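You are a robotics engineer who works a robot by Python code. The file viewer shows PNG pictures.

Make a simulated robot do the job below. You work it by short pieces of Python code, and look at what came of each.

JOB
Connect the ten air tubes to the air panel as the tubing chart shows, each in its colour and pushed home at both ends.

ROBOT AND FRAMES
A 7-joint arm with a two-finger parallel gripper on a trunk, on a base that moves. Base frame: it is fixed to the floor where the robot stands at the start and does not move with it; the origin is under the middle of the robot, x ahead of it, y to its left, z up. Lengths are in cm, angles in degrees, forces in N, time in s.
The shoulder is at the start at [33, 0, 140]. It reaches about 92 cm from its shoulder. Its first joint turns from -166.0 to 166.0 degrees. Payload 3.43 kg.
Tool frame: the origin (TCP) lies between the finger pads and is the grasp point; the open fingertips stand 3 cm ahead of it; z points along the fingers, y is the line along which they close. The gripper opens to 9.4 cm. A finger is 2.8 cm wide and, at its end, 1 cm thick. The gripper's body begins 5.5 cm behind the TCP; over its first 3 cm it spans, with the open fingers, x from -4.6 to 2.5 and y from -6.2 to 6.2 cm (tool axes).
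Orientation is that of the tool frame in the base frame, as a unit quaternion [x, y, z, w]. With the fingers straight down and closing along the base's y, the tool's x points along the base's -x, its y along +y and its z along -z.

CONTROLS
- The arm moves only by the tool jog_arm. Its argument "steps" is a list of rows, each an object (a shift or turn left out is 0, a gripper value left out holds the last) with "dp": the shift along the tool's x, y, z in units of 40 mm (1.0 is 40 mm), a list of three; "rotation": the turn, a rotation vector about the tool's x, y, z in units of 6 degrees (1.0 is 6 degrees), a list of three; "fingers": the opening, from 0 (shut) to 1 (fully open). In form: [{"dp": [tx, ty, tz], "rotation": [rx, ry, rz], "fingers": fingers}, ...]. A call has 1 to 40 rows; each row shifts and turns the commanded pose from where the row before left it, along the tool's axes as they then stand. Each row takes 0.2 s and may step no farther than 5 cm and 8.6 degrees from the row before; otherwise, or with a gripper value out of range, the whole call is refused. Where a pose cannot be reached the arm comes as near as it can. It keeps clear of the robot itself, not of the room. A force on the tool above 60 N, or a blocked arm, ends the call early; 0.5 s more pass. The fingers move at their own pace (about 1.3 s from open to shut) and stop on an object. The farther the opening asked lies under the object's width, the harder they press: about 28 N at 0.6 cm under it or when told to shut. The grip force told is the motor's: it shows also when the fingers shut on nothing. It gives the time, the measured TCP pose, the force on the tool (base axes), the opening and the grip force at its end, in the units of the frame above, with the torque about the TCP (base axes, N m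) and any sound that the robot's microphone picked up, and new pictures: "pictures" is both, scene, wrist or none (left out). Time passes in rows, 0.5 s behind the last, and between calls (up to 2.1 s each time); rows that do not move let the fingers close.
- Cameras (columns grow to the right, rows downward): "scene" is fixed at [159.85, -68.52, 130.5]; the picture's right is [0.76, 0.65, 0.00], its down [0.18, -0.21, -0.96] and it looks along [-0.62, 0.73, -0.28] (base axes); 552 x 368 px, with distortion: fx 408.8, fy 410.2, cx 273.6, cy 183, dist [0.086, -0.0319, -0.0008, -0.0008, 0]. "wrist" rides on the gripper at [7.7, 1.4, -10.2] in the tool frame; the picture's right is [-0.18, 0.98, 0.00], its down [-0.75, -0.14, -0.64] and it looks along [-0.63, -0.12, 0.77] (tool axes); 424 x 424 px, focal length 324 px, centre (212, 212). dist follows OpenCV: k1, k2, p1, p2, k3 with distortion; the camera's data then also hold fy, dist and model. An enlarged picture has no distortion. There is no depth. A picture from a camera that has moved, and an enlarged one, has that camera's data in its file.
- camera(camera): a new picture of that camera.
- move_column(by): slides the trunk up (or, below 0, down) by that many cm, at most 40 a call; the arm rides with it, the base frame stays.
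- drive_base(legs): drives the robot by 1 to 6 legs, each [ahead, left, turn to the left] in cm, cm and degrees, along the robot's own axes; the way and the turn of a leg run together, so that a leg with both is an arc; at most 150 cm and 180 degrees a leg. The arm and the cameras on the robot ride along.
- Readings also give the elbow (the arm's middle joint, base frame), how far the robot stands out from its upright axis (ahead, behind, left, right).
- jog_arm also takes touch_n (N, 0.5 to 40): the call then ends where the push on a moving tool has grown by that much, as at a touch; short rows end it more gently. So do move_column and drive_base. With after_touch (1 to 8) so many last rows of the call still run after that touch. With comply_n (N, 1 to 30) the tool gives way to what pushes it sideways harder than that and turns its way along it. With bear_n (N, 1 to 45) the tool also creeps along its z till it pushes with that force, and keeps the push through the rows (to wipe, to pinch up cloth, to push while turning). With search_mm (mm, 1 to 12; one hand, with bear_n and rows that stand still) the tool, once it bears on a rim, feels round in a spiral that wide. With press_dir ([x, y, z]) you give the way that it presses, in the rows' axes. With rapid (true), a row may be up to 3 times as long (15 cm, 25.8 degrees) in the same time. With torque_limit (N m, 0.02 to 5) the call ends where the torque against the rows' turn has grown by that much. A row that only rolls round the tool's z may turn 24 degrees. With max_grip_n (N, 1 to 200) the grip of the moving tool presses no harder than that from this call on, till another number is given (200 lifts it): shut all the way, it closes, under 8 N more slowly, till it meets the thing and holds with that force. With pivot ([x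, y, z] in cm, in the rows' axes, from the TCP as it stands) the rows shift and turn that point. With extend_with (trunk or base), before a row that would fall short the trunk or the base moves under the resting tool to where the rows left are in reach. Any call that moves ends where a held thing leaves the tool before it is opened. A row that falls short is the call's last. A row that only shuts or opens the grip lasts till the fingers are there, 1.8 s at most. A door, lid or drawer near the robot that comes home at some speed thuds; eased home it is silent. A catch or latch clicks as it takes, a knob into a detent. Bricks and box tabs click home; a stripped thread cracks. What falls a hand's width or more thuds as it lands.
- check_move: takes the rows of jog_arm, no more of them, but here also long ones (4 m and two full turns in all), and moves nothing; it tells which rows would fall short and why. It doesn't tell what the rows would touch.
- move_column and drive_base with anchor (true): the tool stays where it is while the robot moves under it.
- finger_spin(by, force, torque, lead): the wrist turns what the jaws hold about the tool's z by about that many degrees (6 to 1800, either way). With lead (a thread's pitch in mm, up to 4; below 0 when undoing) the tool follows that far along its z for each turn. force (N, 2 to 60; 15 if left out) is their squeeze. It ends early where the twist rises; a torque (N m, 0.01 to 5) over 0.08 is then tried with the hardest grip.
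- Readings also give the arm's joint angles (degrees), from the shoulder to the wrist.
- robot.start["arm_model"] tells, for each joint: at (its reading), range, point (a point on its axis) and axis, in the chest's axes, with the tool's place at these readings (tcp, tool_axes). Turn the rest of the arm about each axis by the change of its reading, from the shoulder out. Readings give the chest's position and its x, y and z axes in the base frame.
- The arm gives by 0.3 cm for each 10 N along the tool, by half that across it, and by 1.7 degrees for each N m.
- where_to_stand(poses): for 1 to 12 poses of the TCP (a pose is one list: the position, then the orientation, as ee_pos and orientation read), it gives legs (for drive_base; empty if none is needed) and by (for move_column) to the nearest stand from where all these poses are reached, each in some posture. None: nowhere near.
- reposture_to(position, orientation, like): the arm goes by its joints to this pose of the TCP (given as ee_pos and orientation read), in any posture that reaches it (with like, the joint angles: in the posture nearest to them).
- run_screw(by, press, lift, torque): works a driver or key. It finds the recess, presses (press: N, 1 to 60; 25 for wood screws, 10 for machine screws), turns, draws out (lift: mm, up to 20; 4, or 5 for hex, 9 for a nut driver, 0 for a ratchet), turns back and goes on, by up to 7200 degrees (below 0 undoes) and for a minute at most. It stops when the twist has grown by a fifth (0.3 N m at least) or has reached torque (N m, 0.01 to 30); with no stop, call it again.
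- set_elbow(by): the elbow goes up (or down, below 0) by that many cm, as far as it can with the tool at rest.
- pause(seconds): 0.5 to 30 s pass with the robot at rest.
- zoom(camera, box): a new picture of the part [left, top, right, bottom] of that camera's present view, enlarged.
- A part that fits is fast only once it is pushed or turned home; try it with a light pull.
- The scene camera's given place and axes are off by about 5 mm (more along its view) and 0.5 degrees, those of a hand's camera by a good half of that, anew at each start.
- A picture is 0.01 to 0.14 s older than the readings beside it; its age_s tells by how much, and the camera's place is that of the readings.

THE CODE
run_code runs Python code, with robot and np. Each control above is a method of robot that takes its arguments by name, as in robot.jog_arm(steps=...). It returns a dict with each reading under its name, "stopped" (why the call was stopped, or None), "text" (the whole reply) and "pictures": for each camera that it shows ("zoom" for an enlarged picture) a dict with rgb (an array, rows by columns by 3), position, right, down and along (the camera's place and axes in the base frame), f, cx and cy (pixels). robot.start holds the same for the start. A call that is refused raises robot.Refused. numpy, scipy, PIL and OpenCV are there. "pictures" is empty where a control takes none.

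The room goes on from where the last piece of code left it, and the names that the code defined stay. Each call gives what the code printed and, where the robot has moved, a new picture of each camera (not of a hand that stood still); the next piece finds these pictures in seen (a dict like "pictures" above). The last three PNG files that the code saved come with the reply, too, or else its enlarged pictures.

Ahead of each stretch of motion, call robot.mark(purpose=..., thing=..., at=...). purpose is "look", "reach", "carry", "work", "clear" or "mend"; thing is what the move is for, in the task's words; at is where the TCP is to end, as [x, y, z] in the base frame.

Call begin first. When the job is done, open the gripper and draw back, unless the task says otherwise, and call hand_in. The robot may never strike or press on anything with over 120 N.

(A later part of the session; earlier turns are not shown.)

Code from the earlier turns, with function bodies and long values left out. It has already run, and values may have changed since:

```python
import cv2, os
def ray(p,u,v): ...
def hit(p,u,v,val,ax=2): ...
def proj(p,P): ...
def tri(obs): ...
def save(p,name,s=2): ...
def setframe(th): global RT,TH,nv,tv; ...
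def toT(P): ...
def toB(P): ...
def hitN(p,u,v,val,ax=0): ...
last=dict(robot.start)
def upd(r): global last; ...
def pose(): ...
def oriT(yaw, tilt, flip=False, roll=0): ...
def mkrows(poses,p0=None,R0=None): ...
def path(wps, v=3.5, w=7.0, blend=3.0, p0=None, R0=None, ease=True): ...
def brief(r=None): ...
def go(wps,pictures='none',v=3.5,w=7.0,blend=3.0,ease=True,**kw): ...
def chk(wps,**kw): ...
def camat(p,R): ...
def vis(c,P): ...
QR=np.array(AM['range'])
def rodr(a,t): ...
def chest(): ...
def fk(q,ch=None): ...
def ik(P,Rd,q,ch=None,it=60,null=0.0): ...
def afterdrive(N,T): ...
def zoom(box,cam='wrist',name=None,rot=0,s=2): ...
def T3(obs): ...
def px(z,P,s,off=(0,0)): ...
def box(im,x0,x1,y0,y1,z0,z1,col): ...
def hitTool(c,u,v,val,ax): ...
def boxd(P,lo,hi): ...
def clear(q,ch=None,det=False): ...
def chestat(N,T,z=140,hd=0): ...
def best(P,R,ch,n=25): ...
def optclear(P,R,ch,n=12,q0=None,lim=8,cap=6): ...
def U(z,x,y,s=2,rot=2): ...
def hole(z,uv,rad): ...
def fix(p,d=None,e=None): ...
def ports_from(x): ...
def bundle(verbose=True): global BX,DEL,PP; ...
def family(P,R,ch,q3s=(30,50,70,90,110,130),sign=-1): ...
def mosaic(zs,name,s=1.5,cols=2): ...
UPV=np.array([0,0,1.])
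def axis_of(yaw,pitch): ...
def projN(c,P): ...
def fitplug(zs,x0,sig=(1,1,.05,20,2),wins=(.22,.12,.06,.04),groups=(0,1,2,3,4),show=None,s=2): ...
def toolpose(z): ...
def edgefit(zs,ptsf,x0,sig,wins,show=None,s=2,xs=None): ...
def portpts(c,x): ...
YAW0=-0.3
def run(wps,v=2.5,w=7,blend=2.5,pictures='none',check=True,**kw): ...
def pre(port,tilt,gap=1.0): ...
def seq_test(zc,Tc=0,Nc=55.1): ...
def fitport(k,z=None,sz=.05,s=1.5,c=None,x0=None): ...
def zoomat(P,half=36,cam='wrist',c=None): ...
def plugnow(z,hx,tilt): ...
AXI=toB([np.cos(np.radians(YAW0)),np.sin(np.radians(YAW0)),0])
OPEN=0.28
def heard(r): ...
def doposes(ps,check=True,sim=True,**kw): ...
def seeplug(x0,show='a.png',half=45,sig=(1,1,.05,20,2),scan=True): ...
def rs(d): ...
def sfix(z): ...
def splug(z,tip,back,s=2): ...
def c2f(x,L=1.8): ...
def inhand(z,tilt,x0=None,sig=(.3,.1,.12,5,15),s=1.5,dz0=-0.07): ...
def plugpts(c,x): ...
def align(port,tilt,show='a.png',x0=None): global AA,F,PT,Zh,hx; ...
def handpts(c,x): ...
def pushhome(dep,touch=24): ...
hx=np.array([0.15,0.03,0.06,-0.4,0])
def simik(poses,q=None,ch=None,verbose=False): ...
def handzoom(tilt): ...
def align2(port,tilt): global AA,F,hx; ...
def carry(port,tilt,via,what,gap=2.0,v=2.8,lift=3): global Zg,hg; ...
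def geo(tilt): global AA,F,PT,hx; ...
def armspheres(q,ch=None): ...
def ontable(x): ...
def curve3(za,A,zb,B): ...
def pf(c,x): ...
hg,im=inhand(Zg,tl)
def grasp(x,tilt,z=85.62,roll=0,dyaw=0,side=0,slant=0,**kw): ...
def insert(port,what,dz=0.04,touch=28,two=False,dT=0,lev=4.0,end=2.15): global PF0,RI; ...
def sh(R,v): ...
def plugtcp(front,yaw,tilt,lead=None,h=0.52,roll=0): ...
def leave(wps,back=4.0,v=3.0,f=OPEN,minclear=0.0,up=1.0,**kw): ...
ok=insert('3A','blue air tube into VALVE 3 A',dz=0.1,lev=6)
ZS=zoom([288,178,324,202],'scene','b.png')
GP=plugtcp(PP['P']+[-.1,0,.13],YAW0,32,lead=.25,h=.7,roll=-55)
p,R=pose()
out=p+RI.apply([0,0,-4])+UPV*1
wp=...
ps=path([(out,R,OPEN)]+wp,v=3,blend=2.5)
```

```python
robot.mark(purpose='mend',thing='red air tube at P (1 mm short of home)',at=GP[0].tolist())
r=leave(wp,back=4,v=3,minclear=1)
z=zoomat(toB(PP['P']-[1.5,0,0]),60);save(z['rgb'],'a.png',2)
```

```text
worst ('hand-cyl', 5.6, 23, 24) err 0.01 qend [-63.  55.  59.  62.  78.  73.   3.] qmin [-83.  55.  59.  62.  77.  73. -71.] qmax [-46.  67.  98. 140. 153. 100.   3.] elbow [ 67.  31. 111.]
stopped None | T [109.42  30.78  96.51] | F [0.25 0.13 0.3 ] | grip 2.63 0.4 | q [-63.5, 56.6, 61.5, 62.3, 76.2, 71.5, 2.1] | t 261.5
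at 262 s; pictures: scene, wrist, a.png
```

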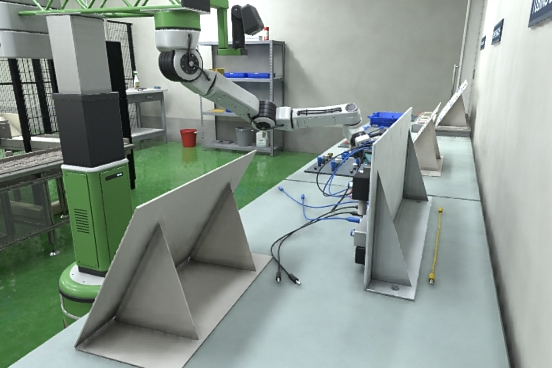

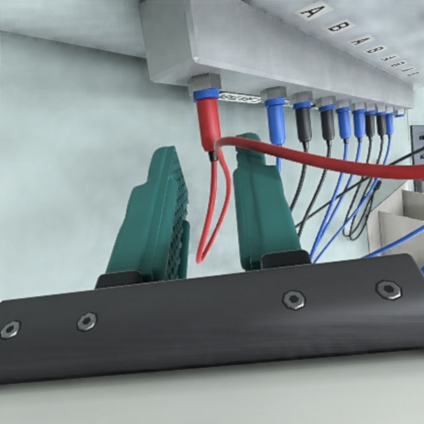

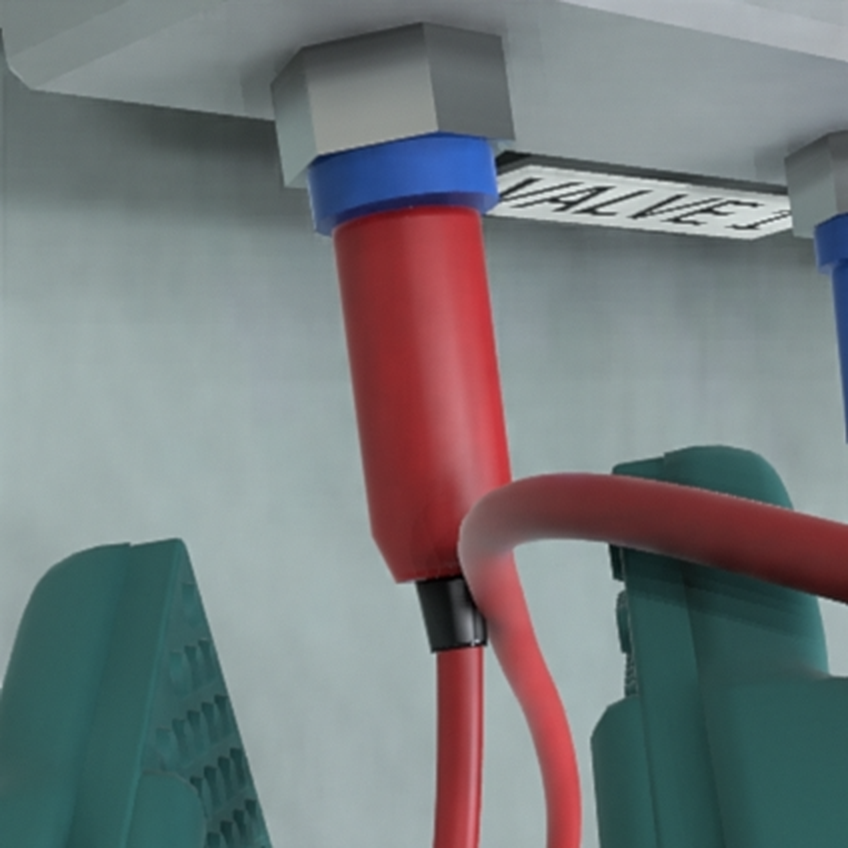

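```python
c=fix(z)
im=cv2.resize(z['rgb'],None,fx=2,fy=2,interpolation=cv2.INTER_CUBIC).copy()
for d in (0,1,2,3,4):
    u,v=proj(c,toB(PP['P']+[-.13-d,0,.13]));cv2.circle(im,(int(u*2),int(v*2)),4,(255,255,0),-1)
save(im,'a.png',1)
print(z['f'])
pG,RG=GP
for (u,v,w) in [(840,560,85),(660,515,72),(520,505,62),(490,570,58),(530,680,50),(562,800,40)]:
    d=z['f']*2*0.335/w
    P=np.array(c['position'])+d*(np.array(c['along'])+np.array(c['right'])*(u/2-c['cx'])/c['f']+np.array(c['down'])*(v/2-c['cy'])/c['f'])
    print(toT(P).round(1),'in final tool frame',RG.inv().apply(P-pG).round(1))
zs=zoom([300,120,390,180],'scene','b.png')
```

```text
1145.1
[111.2  32.5 100.3] in final tool frame [ 3.3  2.2 -6.1]
[111.6  31.5  98.9] in final tool frame [ 2.8  1.6 -4.5]
[111.8  30.6  97.3] in final tool frame [ 2.1  0.8 -2.9]
[111.6  30.1  96.6] in final tool frame [ 1.5  0.6 -2.4]
[110.9  28.4  95.4] in final tool frame [-0.2  0.6 -1. ]
[109.9  25.4  93.2] in final tool frame [-3.   0.5  1.6]
at 262 s; pictures: a.png, b.png
```

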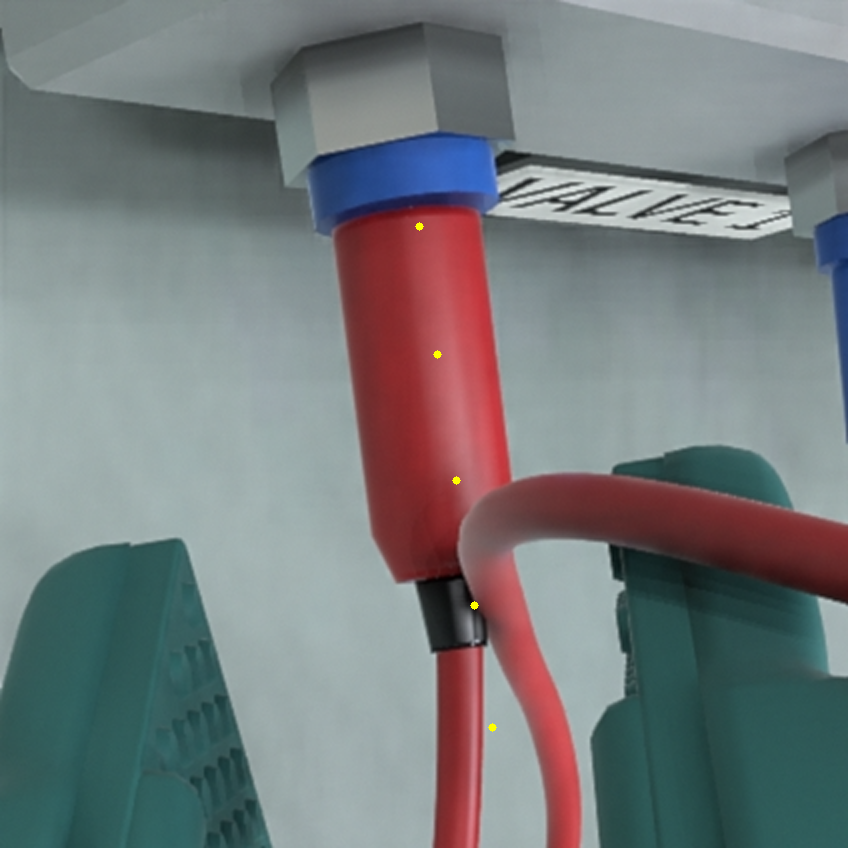

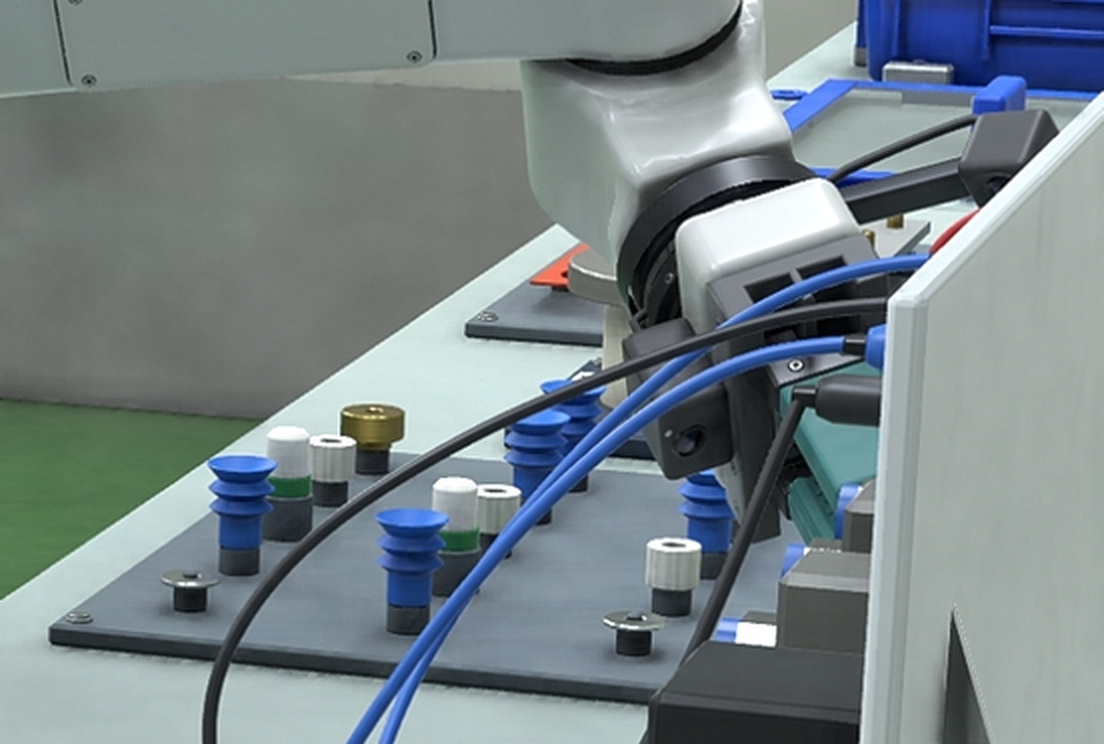

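```python
G=(GP[0]+GP[1].apply([0,-.13,0]),GP[1])
robot.mark(purpose='mend',thing='red air tube at P (1 mm short of home)',at=G[0].tolist())
r=doposes(path([(G[0],G[1],OPEN)],v=1.0),touch_n=4)
if not r['stopped']:
    r=upd(robot.jog_arm(steps=[{'fingers':0.0}]));brief(r)
    za=zoomat(toB(PP['P']-[.5,0,0]),36);save(za['rgb'],'a.png',2)
```

```text
worst ('hand-cyl', 2.8, 5, 6) err 0.01 qend [-59.  56.  61.  58.  76.  69.   5.] qmin [-63.  56.  61.  58.  76.  69.   2.] qmax [-59.  57.  61.  62.  76.  71.   5.] elbow [ 69.  30. 111.]
stopped None | T [111.7   28.28  94.42] | F [-0.83  0.36  0.3 ] | grip 2.63 0.9 | q [-58.6, 55.9, 60.8, 57.8, 76.1, 68.6, 4.7] | t 263.8
stopped None | T [111.7   28.27  94.45] | F [-0.89  0.17  2.  ] | grip 1.0 27.7 | q [-58.6, 56.0, 60.8, 57.7, 76.0, 68.6, 4.9] | t 264.8
at 265 s; pictures: scene, wrist, a.png
```

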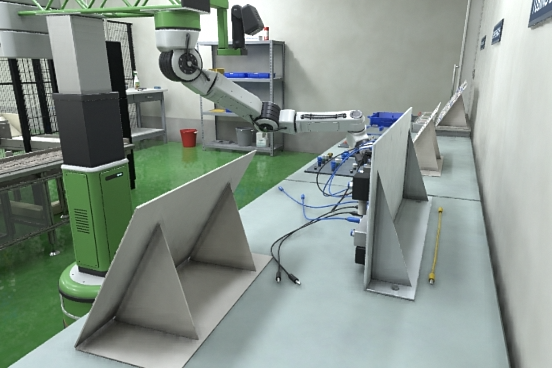

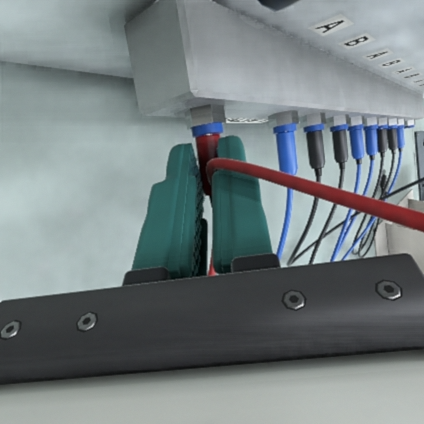

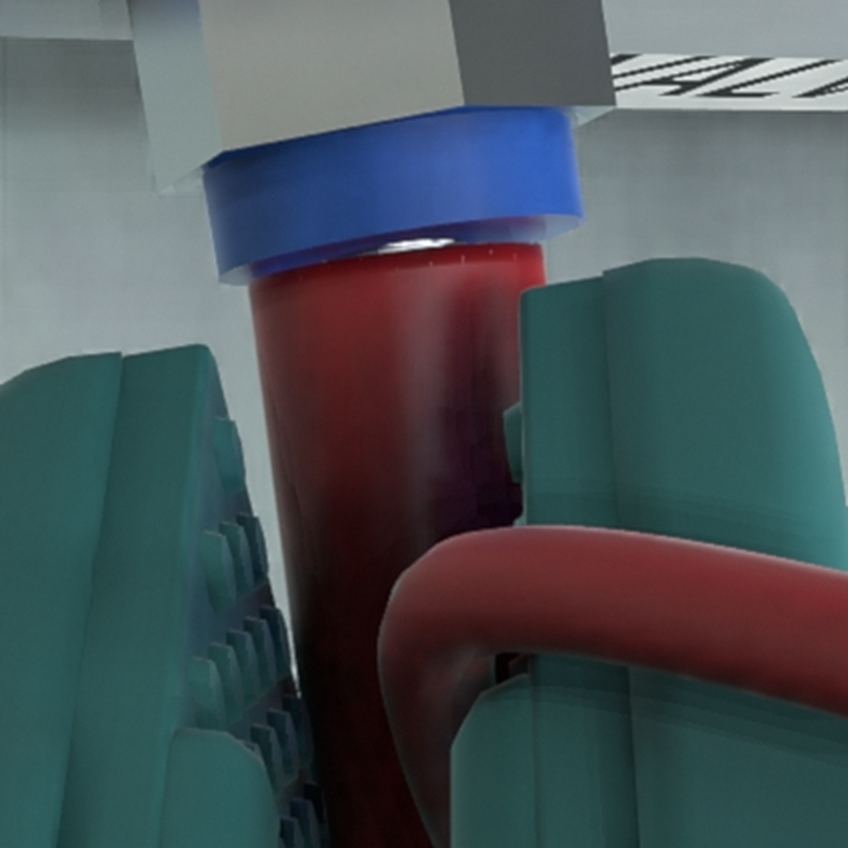

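```python
p,R=pose();RI=R
r=upd(robot.jog_arm(steps=mkrows([(p+AXI*s,R,None) for s in (.2,.4,.6,.72,.78)],p,R),touch_n=28));brief(r);print(heard(r),toT(pose()[0]-p))
za=zoomat(toB(PP['P']-[.5,0,0]),36);save(za['rgb'],'a.png',2)
ZS=zoom([284,172,320,196],'scene','b.png')
```

```text
stopped None | T [111.72  28.2   94.45] | F [-20.74  -2.02   4.9 ] | grip 0.98 27.8 | q [-57.1, 56.9, 60.1, 54.9, 75.1, 70.0, 6.1] | t 266.1
[] [ 0.02 -0.07  0.  ]
at 266 s; pictures: scene, wrist, a.png, b.png
```

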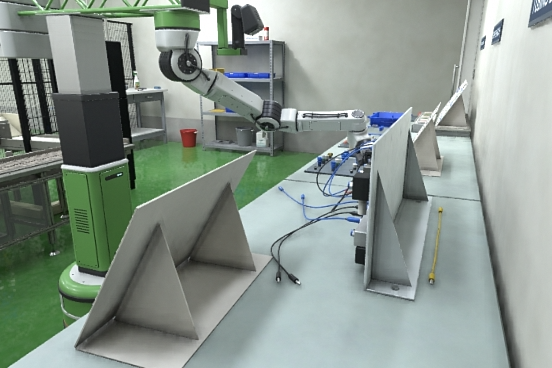

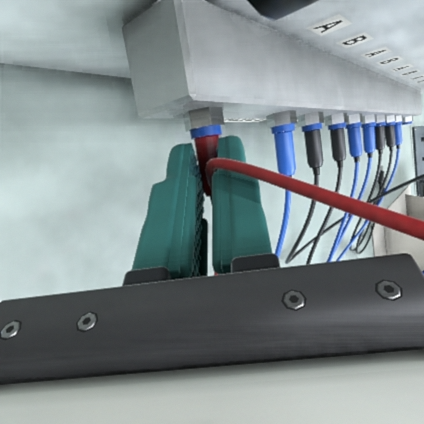

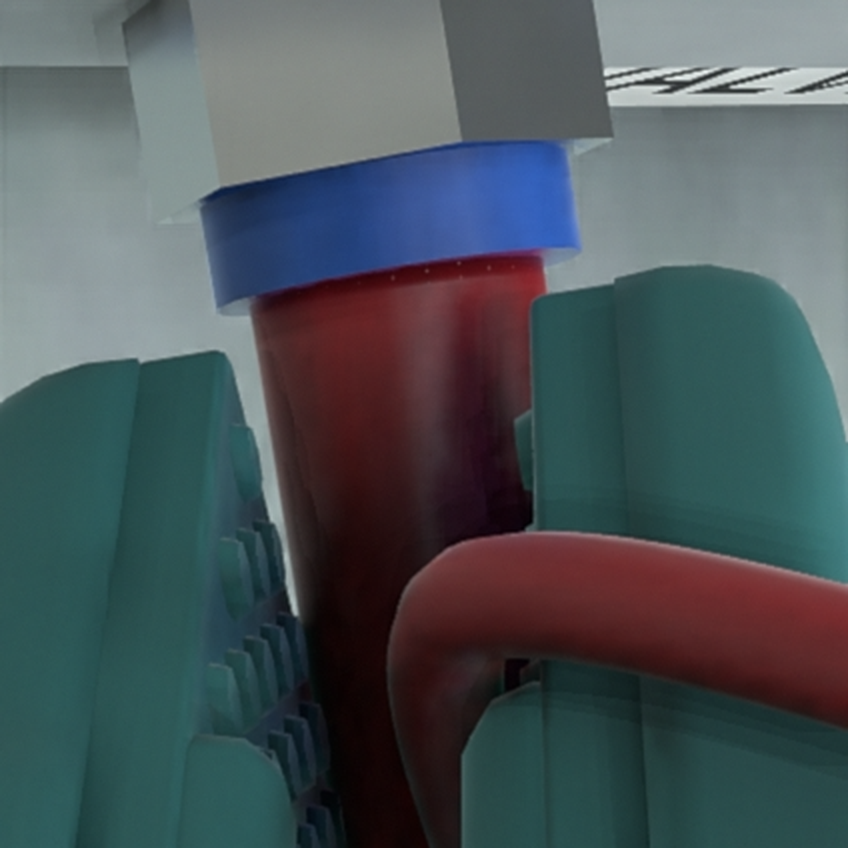

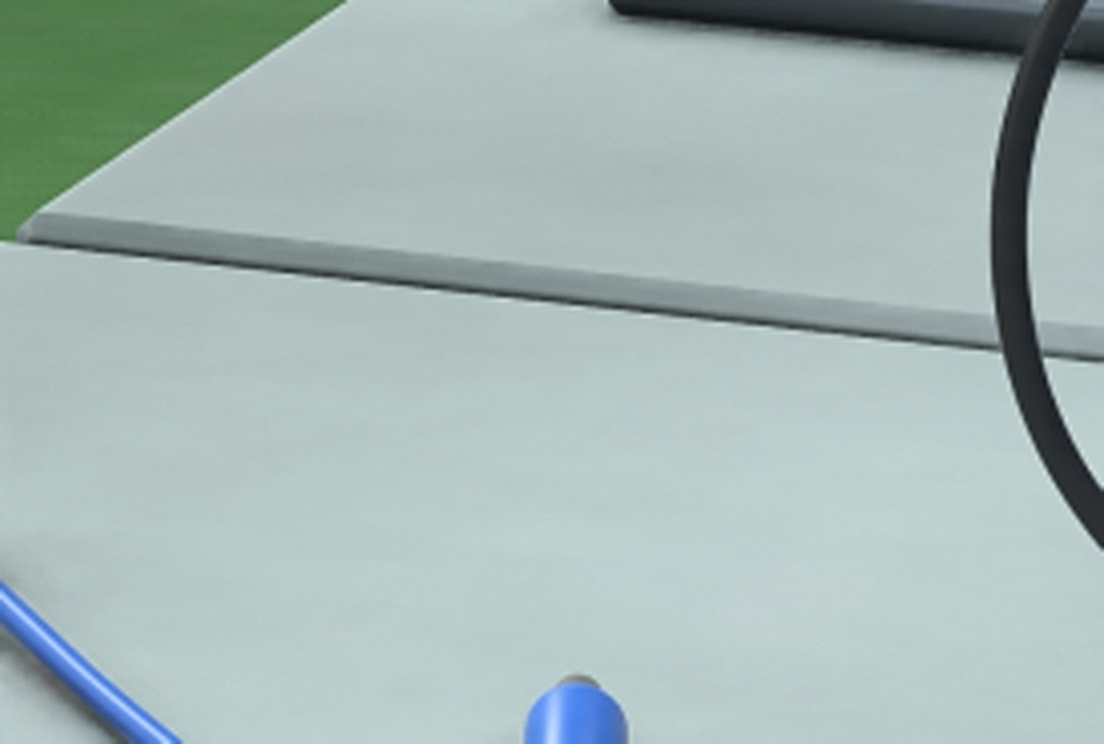

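```python
ZS=zoom([272,180,308,204],'scene','b.png')
ZS2=zoom([290,150,380,240],'scene','c.png')
```

```text
at 266 s; pictures: b.png, c.png
```

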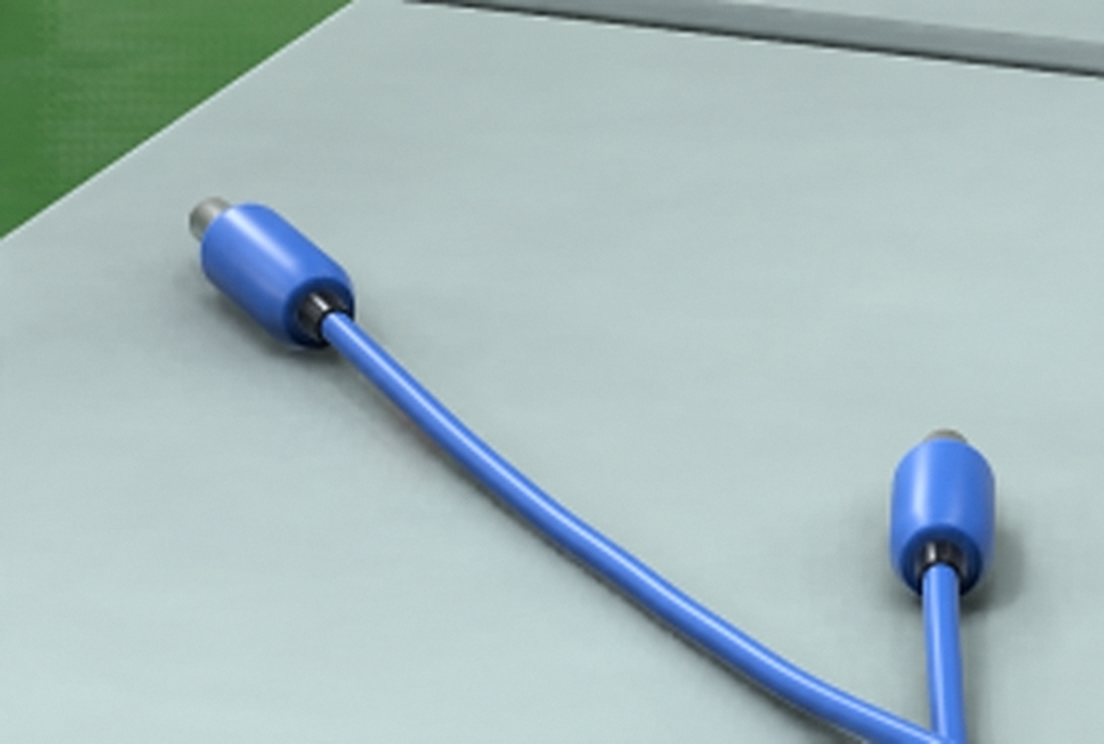

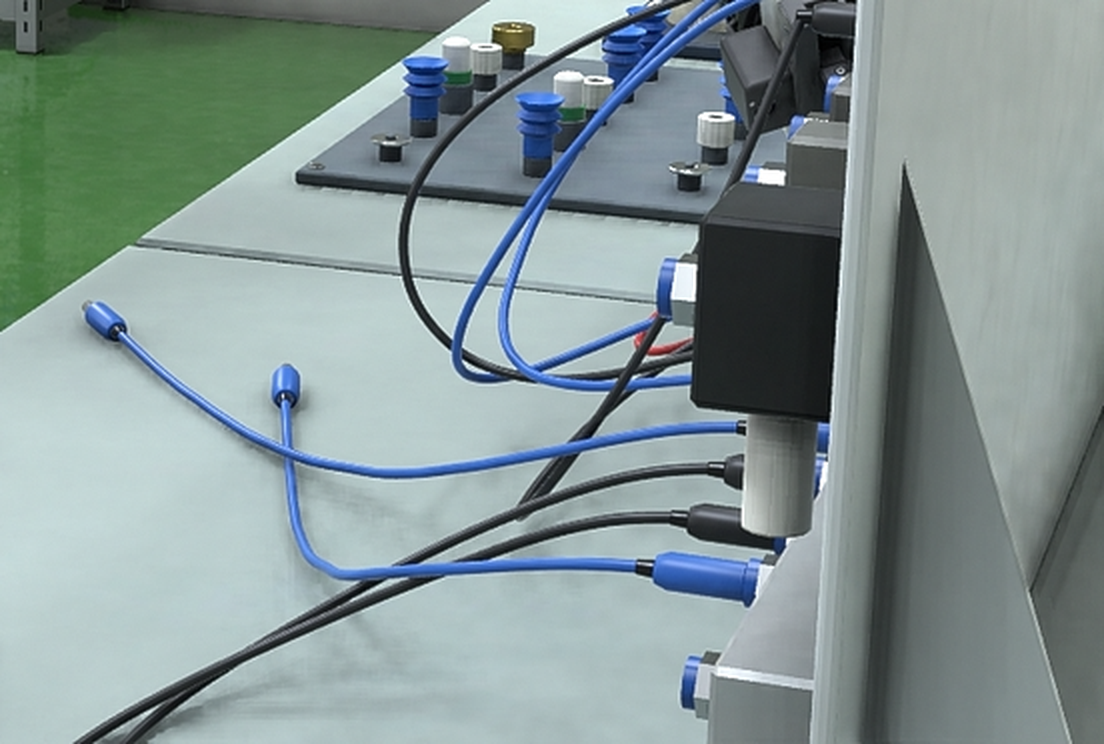

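```python
x3A=splug(ZS,(210,219),(331,322));x4B=splug(ZS,(946,448),(940,568));print(x3A,x4B)
for tl in (12,):
  for dy in (0,):
    G=plugtcp([x3A[0],x3A[1],85.62],x3A[3]+dy,tl)
    p,R=pose();out=p+RI.apply([0,0,-7])+UPV*0
    wp=[(toB([102,36,106]),oriT(10,28,True,-35),OPEN),(toB([88,33,104]),oriT(60,15,True),OPEN),(G[0]+UPV*8,G[1],OPEN),(G[0]+UPV*4,G[1],OPEN)]
    ps=path([(out,R,OPEN)]+wp,v=3,blend=2.5)
    q=simik(ps[2:]);simik([(G[0],G[1],0)],q);print(len(ps),toT(G[0]))
print(QR)
```

```text
[ 76.79  24.81  85.62 130.63   0.  ] [ 87.75  19.09  85.62 107.9    0.  ]
worst ('hand-cyl', 6.9, 0, 26) err 1.45 qend [ -96.   55.  111.  135.  131.  114. -172.] qmin [ -96.   55.   61.   62.   75.   71. -172.] qmax [-65.  67. 111. 138. 131. 115.   3.] elbow [ 50.  34. 108.]
worst ('hand-table', 8.2, 0, 1) err 0.0 qend [ -97.   53.  116.  130.  136.  109. -170.] qmin [ -97.   53.  116.  130.  136.  109. -170.] qmax [ -97.   53.  116.  130.  136.  109. -170.] elbow [ 50.  34. 107.]
28 [78.3  23.05 88.33]
[[-164.  164.]
 [ -66.  124.]
 [-147.  147.]
 [   2.  147.]
 [-164.  164.]
 [-115.  115.]
 [-172.  172.]]
at 266 s; pictures: none, as the robot has not moved
```

```python
for dy in (-8,0,10):
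    for tl in (12,):
        G=plugtcp([x3A[0],x3A[1],85.62],x3A[3]+dy,tl)
        print(dy,tl);family(G[0],G[1],None,q3s=(10,40,70,100,130))
```

```text
-8 12
    [ -46    0   10  127   15 -125  102] ('hand-table', np.float64(8.2)) elbow [53.  7. 93.] LIMIT
    [ -76   -1   40  127   15 -125  103] ('hand-table', np.float64(8.2)) elbow [53.  7. 93.] LIMIT
    [-108   -3   70  127   18 -124  106] ('hand-table', np.float64(8.2)) elbow [53.  5. 93.] LIMIT
    [ -96   52  100  115  -44 -108   39] ('hand-table', np.float64(8.2)) elbow [ 50.  34. 107.] 
    [-72  92 130 112 -72 -64  11] ('hand-table', np.float64(8.2)) elbow [ 64.  39. 129.] 
0 12
    [ -46    1   10  125   15 -126   94] ('hand-table', np.float64(8.2)) elbow [53.  7. 93.] LIMIT
    [ -76    1   40  125   14 -126   93] ('hand-table', np.float64(8.2)) elbow [53.  8. 93.] LIMIT
    [-103    6   70  124    8 -127   87] ('hand-table', np.float64(8.2)) elbow [52. 10. 94.] LIMIT
    [ -95   54  100  113  -47 -107   30] ('hand-table', np.float64(8.2)) elbow [ 51.  34. 108.] 
    [-71  92 130 110 -75 -64   6] ('hand-table', np.float64(8.2)) elbow [ 64.  39. 129.] 
10 12
    [ -46    3   10  123   14 -128   84] ('hand-table', np.float64(8.2)) elbow [54.  8. 93.] LIMIT
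    [ -75    4   40  123   12 -128   81] ('hand-table', np.float64(8.2)) elbow [54.  9. 94.] LIMIT
    [ -99   12   70  120    0 -129   69] ('hand-table', np.float64(8.2)) elbow [52. 14. 94.] LIMIT
    [ -93   55  100  111  -50 -105   20] ('hand-table', np.float64(8.2)) elbow [ 52.  35. 109.] 
    [-72  92 130 108 -78 -64  -1] ('hand-table', np.float64(8.2)) elbow [ 64.  39. 129.] 
at 266 s; pictures: none, as the robot has not moved
```

```python
for dy in (-8,0,10):
    for tl in (12,):
        G=plugtcp([x3A[0],x3A[1],85.62],x3A[3]+dy,tl)
        print(dy,tl);family(G[0],G[1],None,q3s=(90,100,110,120,130,140),sign=1)
```

```text
-8 12
    [-104    1   90  121 -167  124 -102] ('hand-table', np.float64(8.2)) elbow [53.  6. 93.] LIMIT
    [-113    3  100  122 -169  125 -104] ('hand-table', np.float64(8.2)) elbow [53.  7. 93.] LIMIT
    [-108   26  110  127  163  124 -134] ('hand-table', np.float64(8.2)) elbow [49. 20. 96.] LIMIT
    [ -95   60  120  132  134  102 -168] ('hand-table', np.float64(8.2)) elbow [ 51.  36. 110.] 
    [-83  81 130 133 125  81 177] ('hand-table', np.float64(8.2)) elbow [ 57.  40. 122.] LIMIT
    [-72  95 140 133 122  64 168] ('hand-table', np.float64(8.2)) elbow [ 64.  39. 131.] 
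0 12
    [-101    6   90  121 -174  127 -116] ('hand-table', np.float64(8.2)) elbow [53.  9. 93.] LIMIT
    [-107   13  100  123  176  127 -126] ('hand-table', np.float64(8.2)) elbow [51. 13. 94.] LIMIT
    [-103   35  110  128  151  121 -152] ('hand-table', np.float64(8.2)) elbow [49. 25. 99.] LIMIT
    [ -92   64  120  131  129   99 -178] ('hand-table', np.float64(8.2)) elbow [ 52.  37. 112.] LIMIT
    [-81  83 130 132 122  78 170] ('hand-table', np.float64(8.2)) elbow [ 58.  40. 124.] 
    [-71  96 140 132 119  62 161] ('hand-table', np.float64(8.2)) elbow [ 64.  39. 131.] 
10 12
    [ -99   11   90  121  177  129 -133] ('hand-table', np.float64(8.2)) elbow [52. 12. 94.] LIMIT
    [-103   20  100  123  165  128 -145] ('hand-table', np.float64(8.2)) elbow [51. 18. 95.] LIMIT
    [-100   42  110  128  141  118 -170] ('hand-table', np.float64(8.2)) elbow [ 49.  29. 102.] LIMIT
    [-90  68 120 130 124  95 171] ('hand-table', np.float64(8.2)) elbow [ 53.  38. 114.] 
    [-80  85 130 130 118  75 161] ('hand-table', np.float64(8.2)) elbow [ 59.  40. 125.] 
    [-70  97 140 131 115  59 154] ('hand-table', np.float64(8.2)) elbow [ 65.  39. 132.]
at 266 s; pictures: none, as the robot has not moved
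```

```python
G=plugtcp([x3A[0],x3A[1],85.62],x3A[3]-9,12)
wp=[(toB([100,37,104]),oriT(8,28,True,-35),OPEN),(toB([86,33,102]),oriT(62,15,True),OPEN),(G[0]+UPV*7.5,G[1],OPEN),(G[0]+UPV*4,G[1],OPEN)]
robot.mark(purpose='reach',thing='free end of the blue air tube from VALVE 3 A',at=G[0].tolist())
r=leave(wp,back=8,up=0,v=3,minclear=1)
if r:
    plugpts.ahead=True
    x=seeplug(x3A,sig=(1,1,.3,20,4),half=50);x=ontable(x);print(x)
```

```text
worst ('hand-cyl', 7.0, 0, 25) err 0.04 qend [ -96.   56.  113.  136.  132.  112. -164.] qmin [ -96.   56.   61.   62.   75.   73. -165.] qmax [-65.  63. 113. 139. 133. 115.   3.] elbow [ 50.  35. 108.]
stopped None | T [77.91 22.77 92.23] | F [-0.29  0.09 -0.8 ] | grip 2.6 0.1 | q [-93.3, 65.0, 116.9, 137.2, 128.3, 103.9, -170.8] | t 272.6
plug [ 76.83  24.71  85.38 131.03  -1.91] 68 / 75
[ 76.82  24.75  85.55 131.03  -1.91]
at 273 s; pictures: scene, wrist, a.png
```

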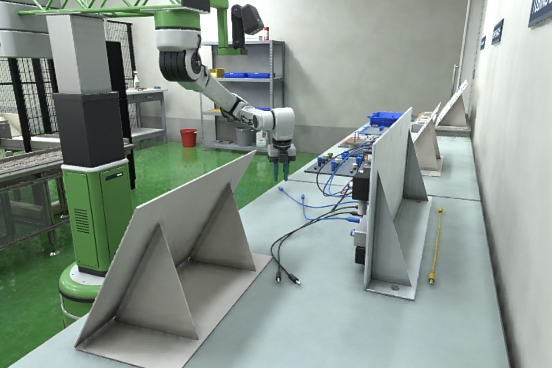

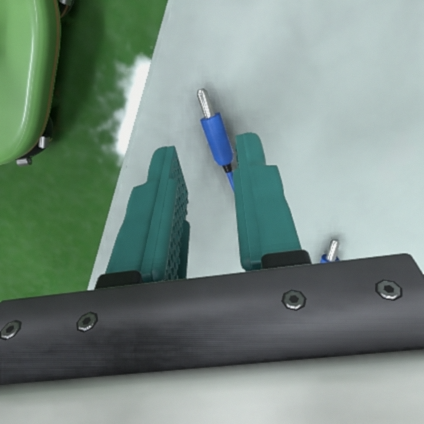

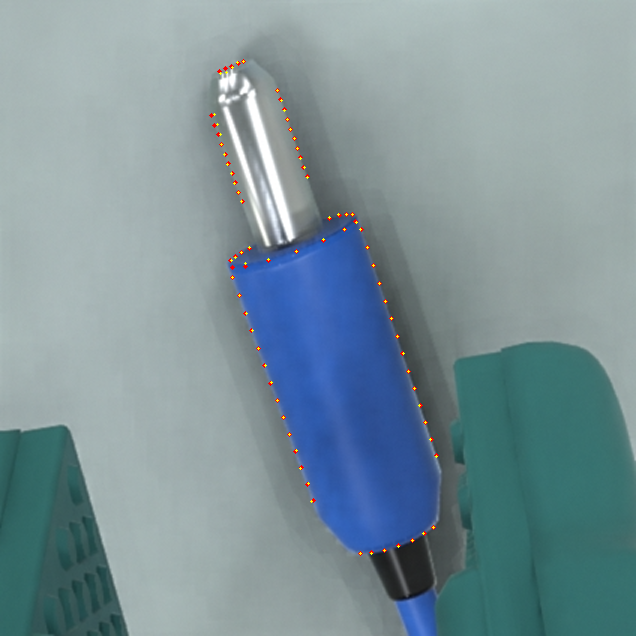

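```python
ok=grasp(x,12,dyaw=-9.5,side=0.25)
```

```text
stopped stopped in row 9: the force on the tool changed by as much as was asked; the commanded pose now lies on the row's line, as far along as the tool got | T [78.29 22.97 88.18] | F [-0.21 -0.35  1.9 ] | grip 2.61 0.0 | q [-93.1, 63.1, 121.0, 131.9, 132.2, 99.5, -168.7] | t 275.6
height off -0.15
stopped None | T [78.36 22.88 88.27] | F [-0.98  0.2   2.  ] | grip 1.01 28.2 | q [-93.1, 63.1, 121.0, 132.0, 132.1, 99.5, -168.8] | t 276.7
grasp ok [78.25 22.9  88.33]
at 277 s; pictures: scene, wrist
```

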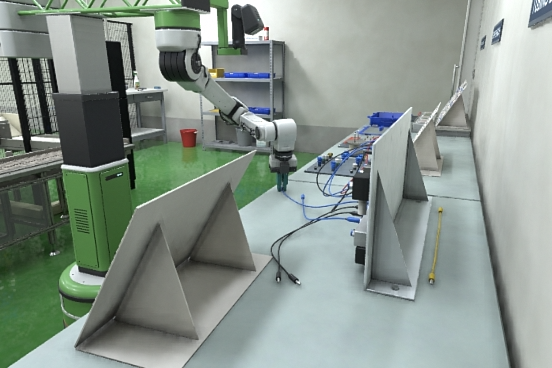

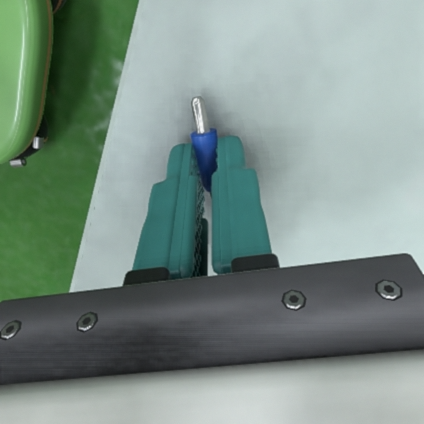

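```python
r=carry('CR',12,[[80,19,96,108],[86,7,105,68],[96,-7,107.5,22],[105,-13,106.8,2]],'blue air tube from VALVE 3 A to CR',gap=2.0)
```

```text
inhand at grip [ 0.11  0.03 -0.01  0.26 -2.62] inl 42 / 45 tip [ 1.6   0.05 -0.16]
worst ('hand-panel', 5.3, 24, 25) err 0.05 qend [-22.  83.  87.  96. 108.  91. -73.] qmin [ -93.   64.   87.   96.  104.   91. -171.] qmax [-22.  83. 120. 147. 131. 114. -73.] elbow [ 86.  15. 126.]
stopped None | T [108.91 -13.29 108.73] | F [0.21 0.35 0.1 ] | grip 1.01 27.8 | q [-22.6, 89.7, 93.0, 96.2, 102.0, 83.6, -74.9] | t 282.2
inhand at grip [ 0.08  0.03 -0.11  0.33 -0.02] inl 44 / 45 tip [ 1.58  0.05 -0.11]
CR [114.57 -13.43 105.79] 52 / 52 map [114.46 -13.52 105.92]
tip [112.64 -13.31 105.86] axis yaw/pitch 0.5 -0.2 port-tip [ 1.93 -0.11 -0.07]
at grasp [ 0.1   0.04 -0.09  0.26 -2.62] now [ 0.08  0.04 -0.11  0.33 -0.02]
at 282 s; pictures: scene, wrist, a.png, b.png, c.png
```

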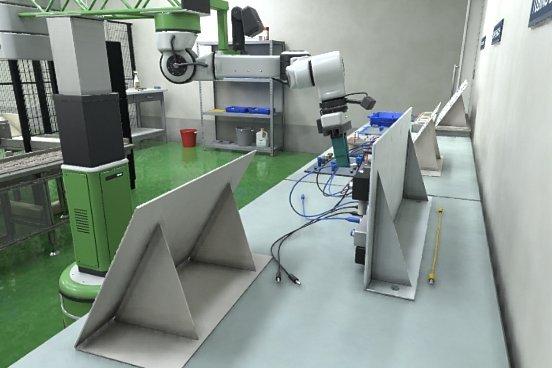

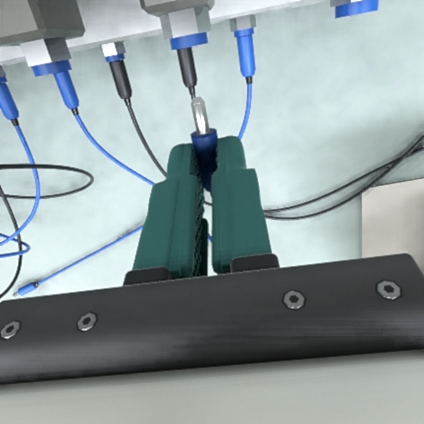

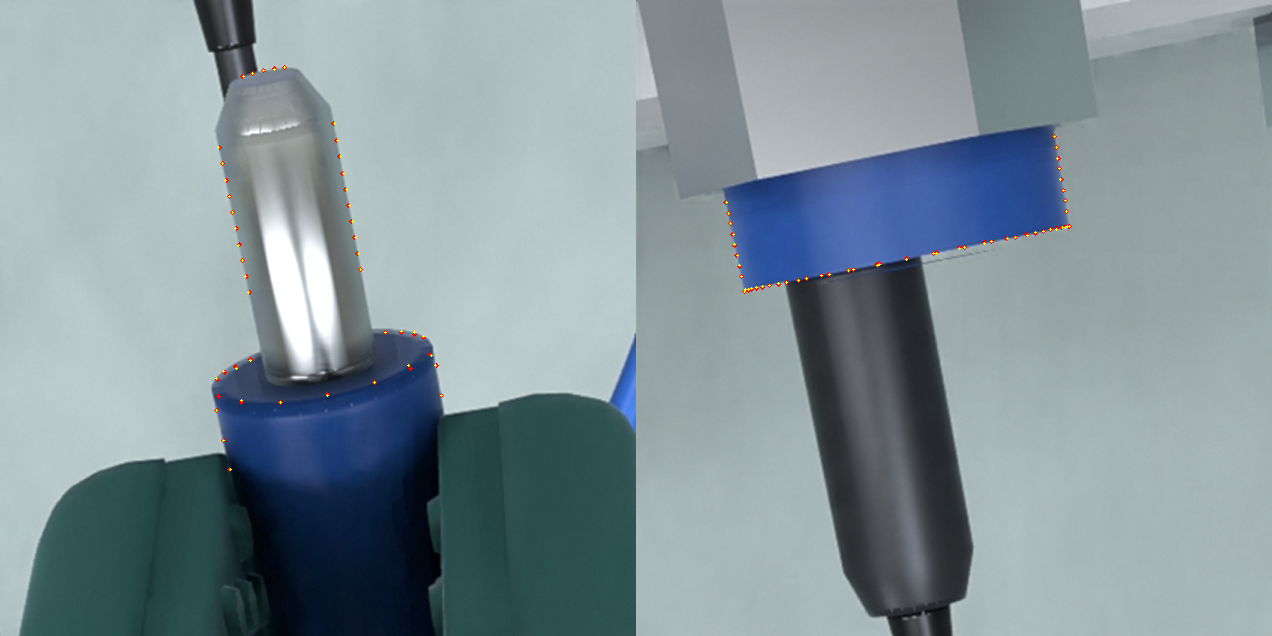

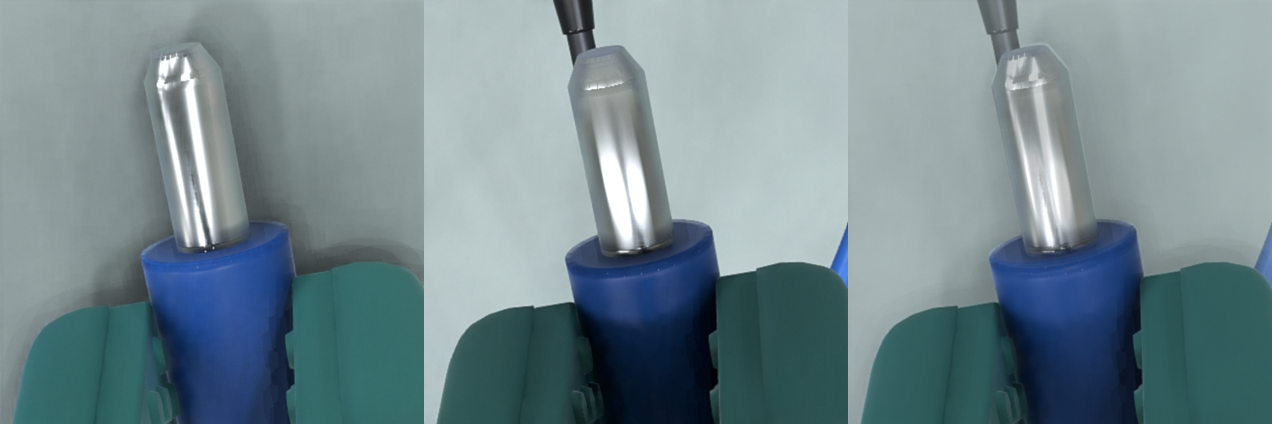

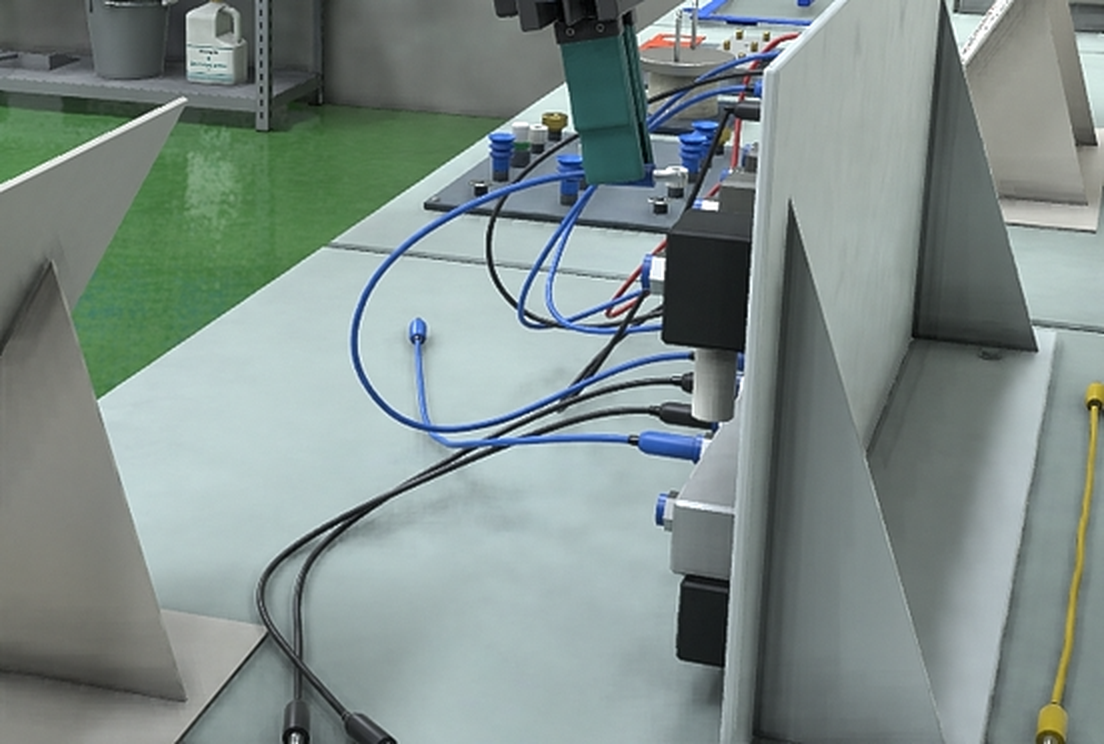

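```python
hg[4]=hx[4];geo(12)
ok=insert('CR','blue air tube into CR',dz=-0.03)
za=zoomat(toB(PP['CR']-[.5,0,0]),36);save(za['rgb'],'a.png',1)
ZS=zoom([284,186,320,210],'scene','b.png')
```

```text
port-tip [ 1.93 -0.11  0.  ]
stopped None | T [112.16 -13.39 108.76] | F [-16.81   4.19  -0.1 ] | grip 1.01 27.7 | q [-18.3, 89.8, 92.9, 85.4, 100.0, 83.2, -67.8] | t 285.4
CR ['heard: snap'] depth 1.33 [1.33 0.01 0.06] M [-0.08, 0.52, 0.07]
at 285 s; pictures: scene, wrist, a.png, b.png
```

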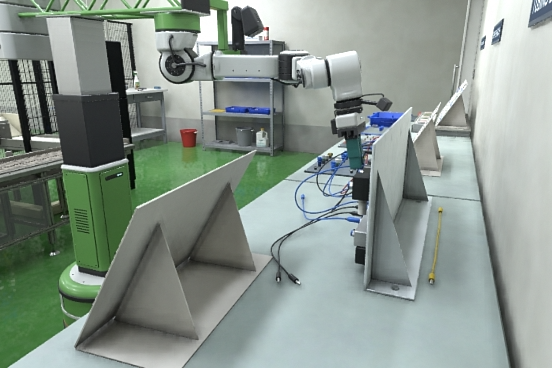

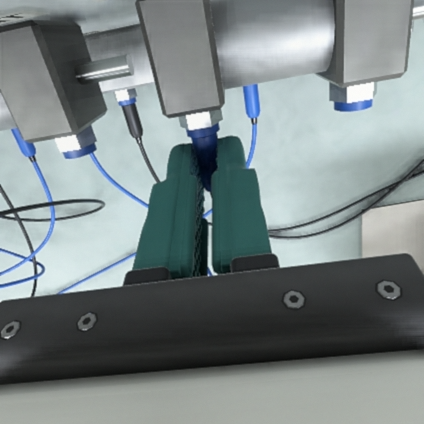

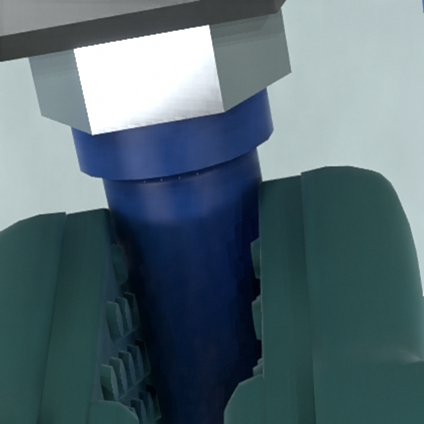

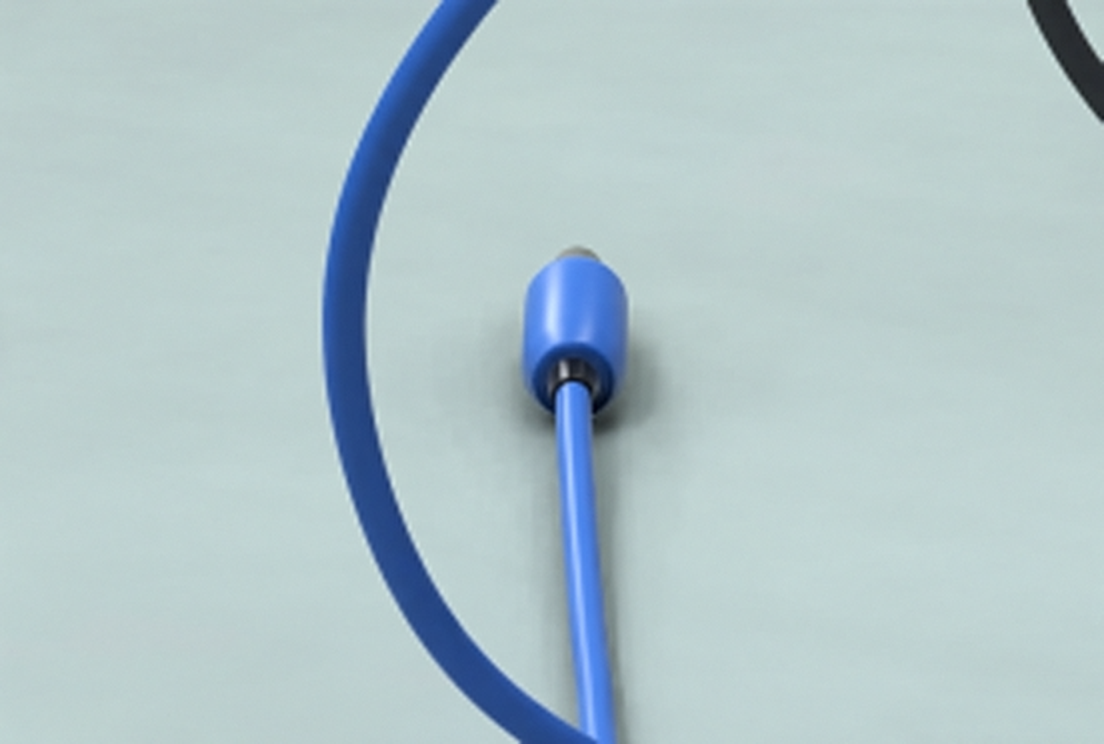

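```python
x4B=splug(ZS,(578,266),(572,383));print(x4B)
G=plugtcp([x4B[0],x4B[1],85.62],x4B[3],12)
wp=[(toB([100,-6,114]),oriT(25,12,True),OPEN),(toB([88,12,106]),oriT(85,12,True),OPEN),(G[0]+UPV*8,G[1],OPEN),(G[0]+UPV*4,G[1],OPEN)]
robot.mark(purpose='reach',thing='free end of the blue air tube from VALVE 4 B',at=G[0].tolist())
r=leave(wp,back=4,up=1,v=3.2,minclear=1)
if r:
    plugpts.ahead=True
    x=seeplug(x4B,sig=(1,1,.3,20,4),half=50);x=ontable(x);print(x)
```

```text
[ 87.74  19.12  85.62 107.87   0.  ]
worst ('hand-panel', 8.8, 0, 19) err 0.01 qend [ -69.   77.  114.  126.  117.   91. -171.] qmin [ -69.   77.   89.   95.   97.   87. -171.] qmax [-23.  95. 114. 138. 117.  97. -76.] elbow [ 66.  37. 120.]
stopped None | T [88.69 17.13 92.39] | F [-0.72 -0.62  0.  ] | grip 2.61 0.2 | q [-69.7, 73.0, 111.4, 125.7, 119.1, 95.5, -168.5] | t 291.3
plug [ 87.89  18.97  85.29 108.44  -3.07] 71 / 75
[ 87.89  19.02  85.55 108.44  -3.07]
at 291 s; pictures: scene, wrist, a.png
```

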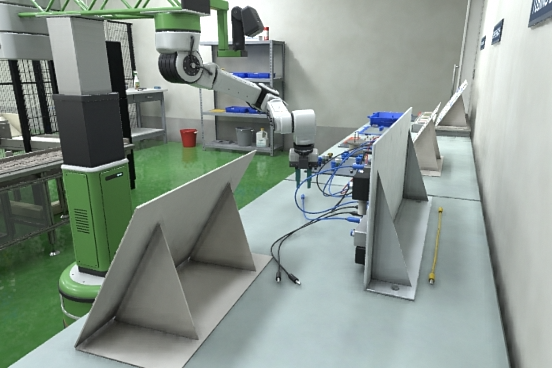

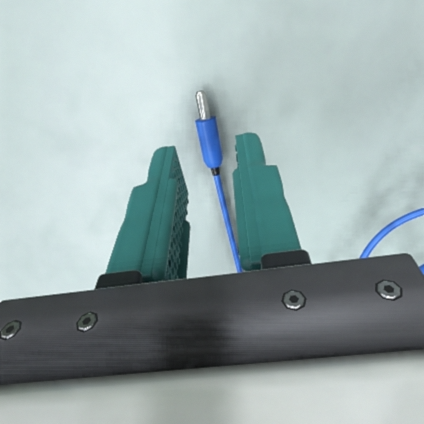

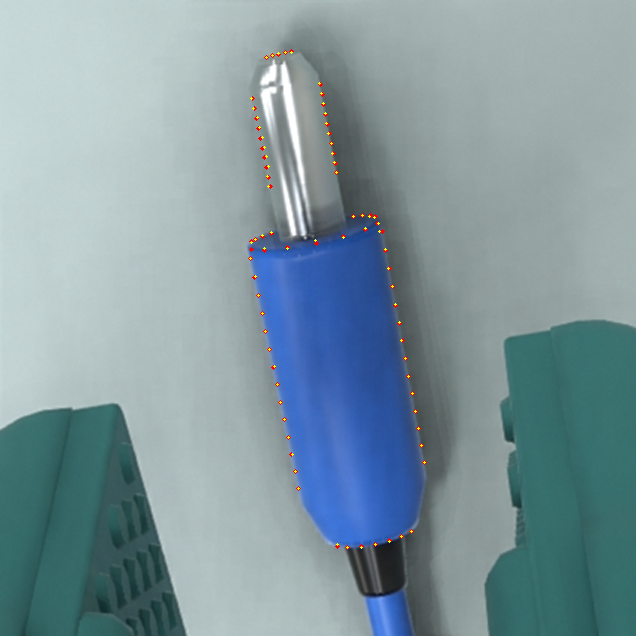

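```python
ok=grasp(x,12)
if ok: r=carry('PR',12,[[87.5,14,96,98],[88.5,5,106,58],[96.5,-.5,107.8,16],[105,-1.3,106.8,2]],'blue air tube from VALVE 4 B to PR',gap=2.0)
```

```text
stopped stopped in row 9: the force on the tool changed by as much as was asked; the commanded pose now lies on the row's line, as far along as the tool got | T [88.73 16.77 88.29] | F [-1.32 -0.53  1.1 ] | grip 2.58 0.1 | q [-68.9, 69.8, 115.5, 121.3, 123.1, 92.4, -167.9] | t 294.6
height off -0.04
stopped None | T [88.8  16.72 88.3 ] | F [ 0.79 -0.14  0.6 ] | grip 1.01 27.6 | q [-68.9, 69.9, 115.4, 121.3, 123.1, 92.4, -167.9] | t 295.6
grasp ok [88.63 16.82 88.33]
inhand at grip [ 0.1   0.04 -0.06  0.25 -2.04] inl 43 / 45 tip [ 1.6   0.05 -0.18]
worst ('hand-panel', 5.2, 23, 24) err 0.02 qend [-38.  87.  91. 103. 104.  85. -66.] qmin [ -69.   71.   90.  103.  101.   85. -169.] qmax [-38.  88. 114. 143. 122. 103. -66.] elbow [ 82.  24. 128.]
stopped None | T [108.59  -0.95 108.83] | F [-0.5  -0.26  0.  ] | grip 1.01 28.2 | q [-38.3, 85.6, 91.3, 103.5, 105.6, 84.5, -65.9] | t 300.9
inhand at grip [ 0.09  0.04 -0.1   0.41 -2.  ] inl 45 / 45 tip [ 1.58  0.06 -0.21]
PR [114.64  -1.25 105.8 ] 50 / 52 map [114.52  -1.32 105.92]
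tip [112.5  -1.  105.9] axis yaw/pitch 0.3 -1.8 port-tip [ 2.15 -0.26 -0.1 ]
at grasp [ 0.1   0.04 -0.12  0.25 -2.04] now [ 0.08  0.05 -0.16  0.41 -2.  ]
at 301 s; pictures: scene, wrist, a.png, b.png, c.png
```

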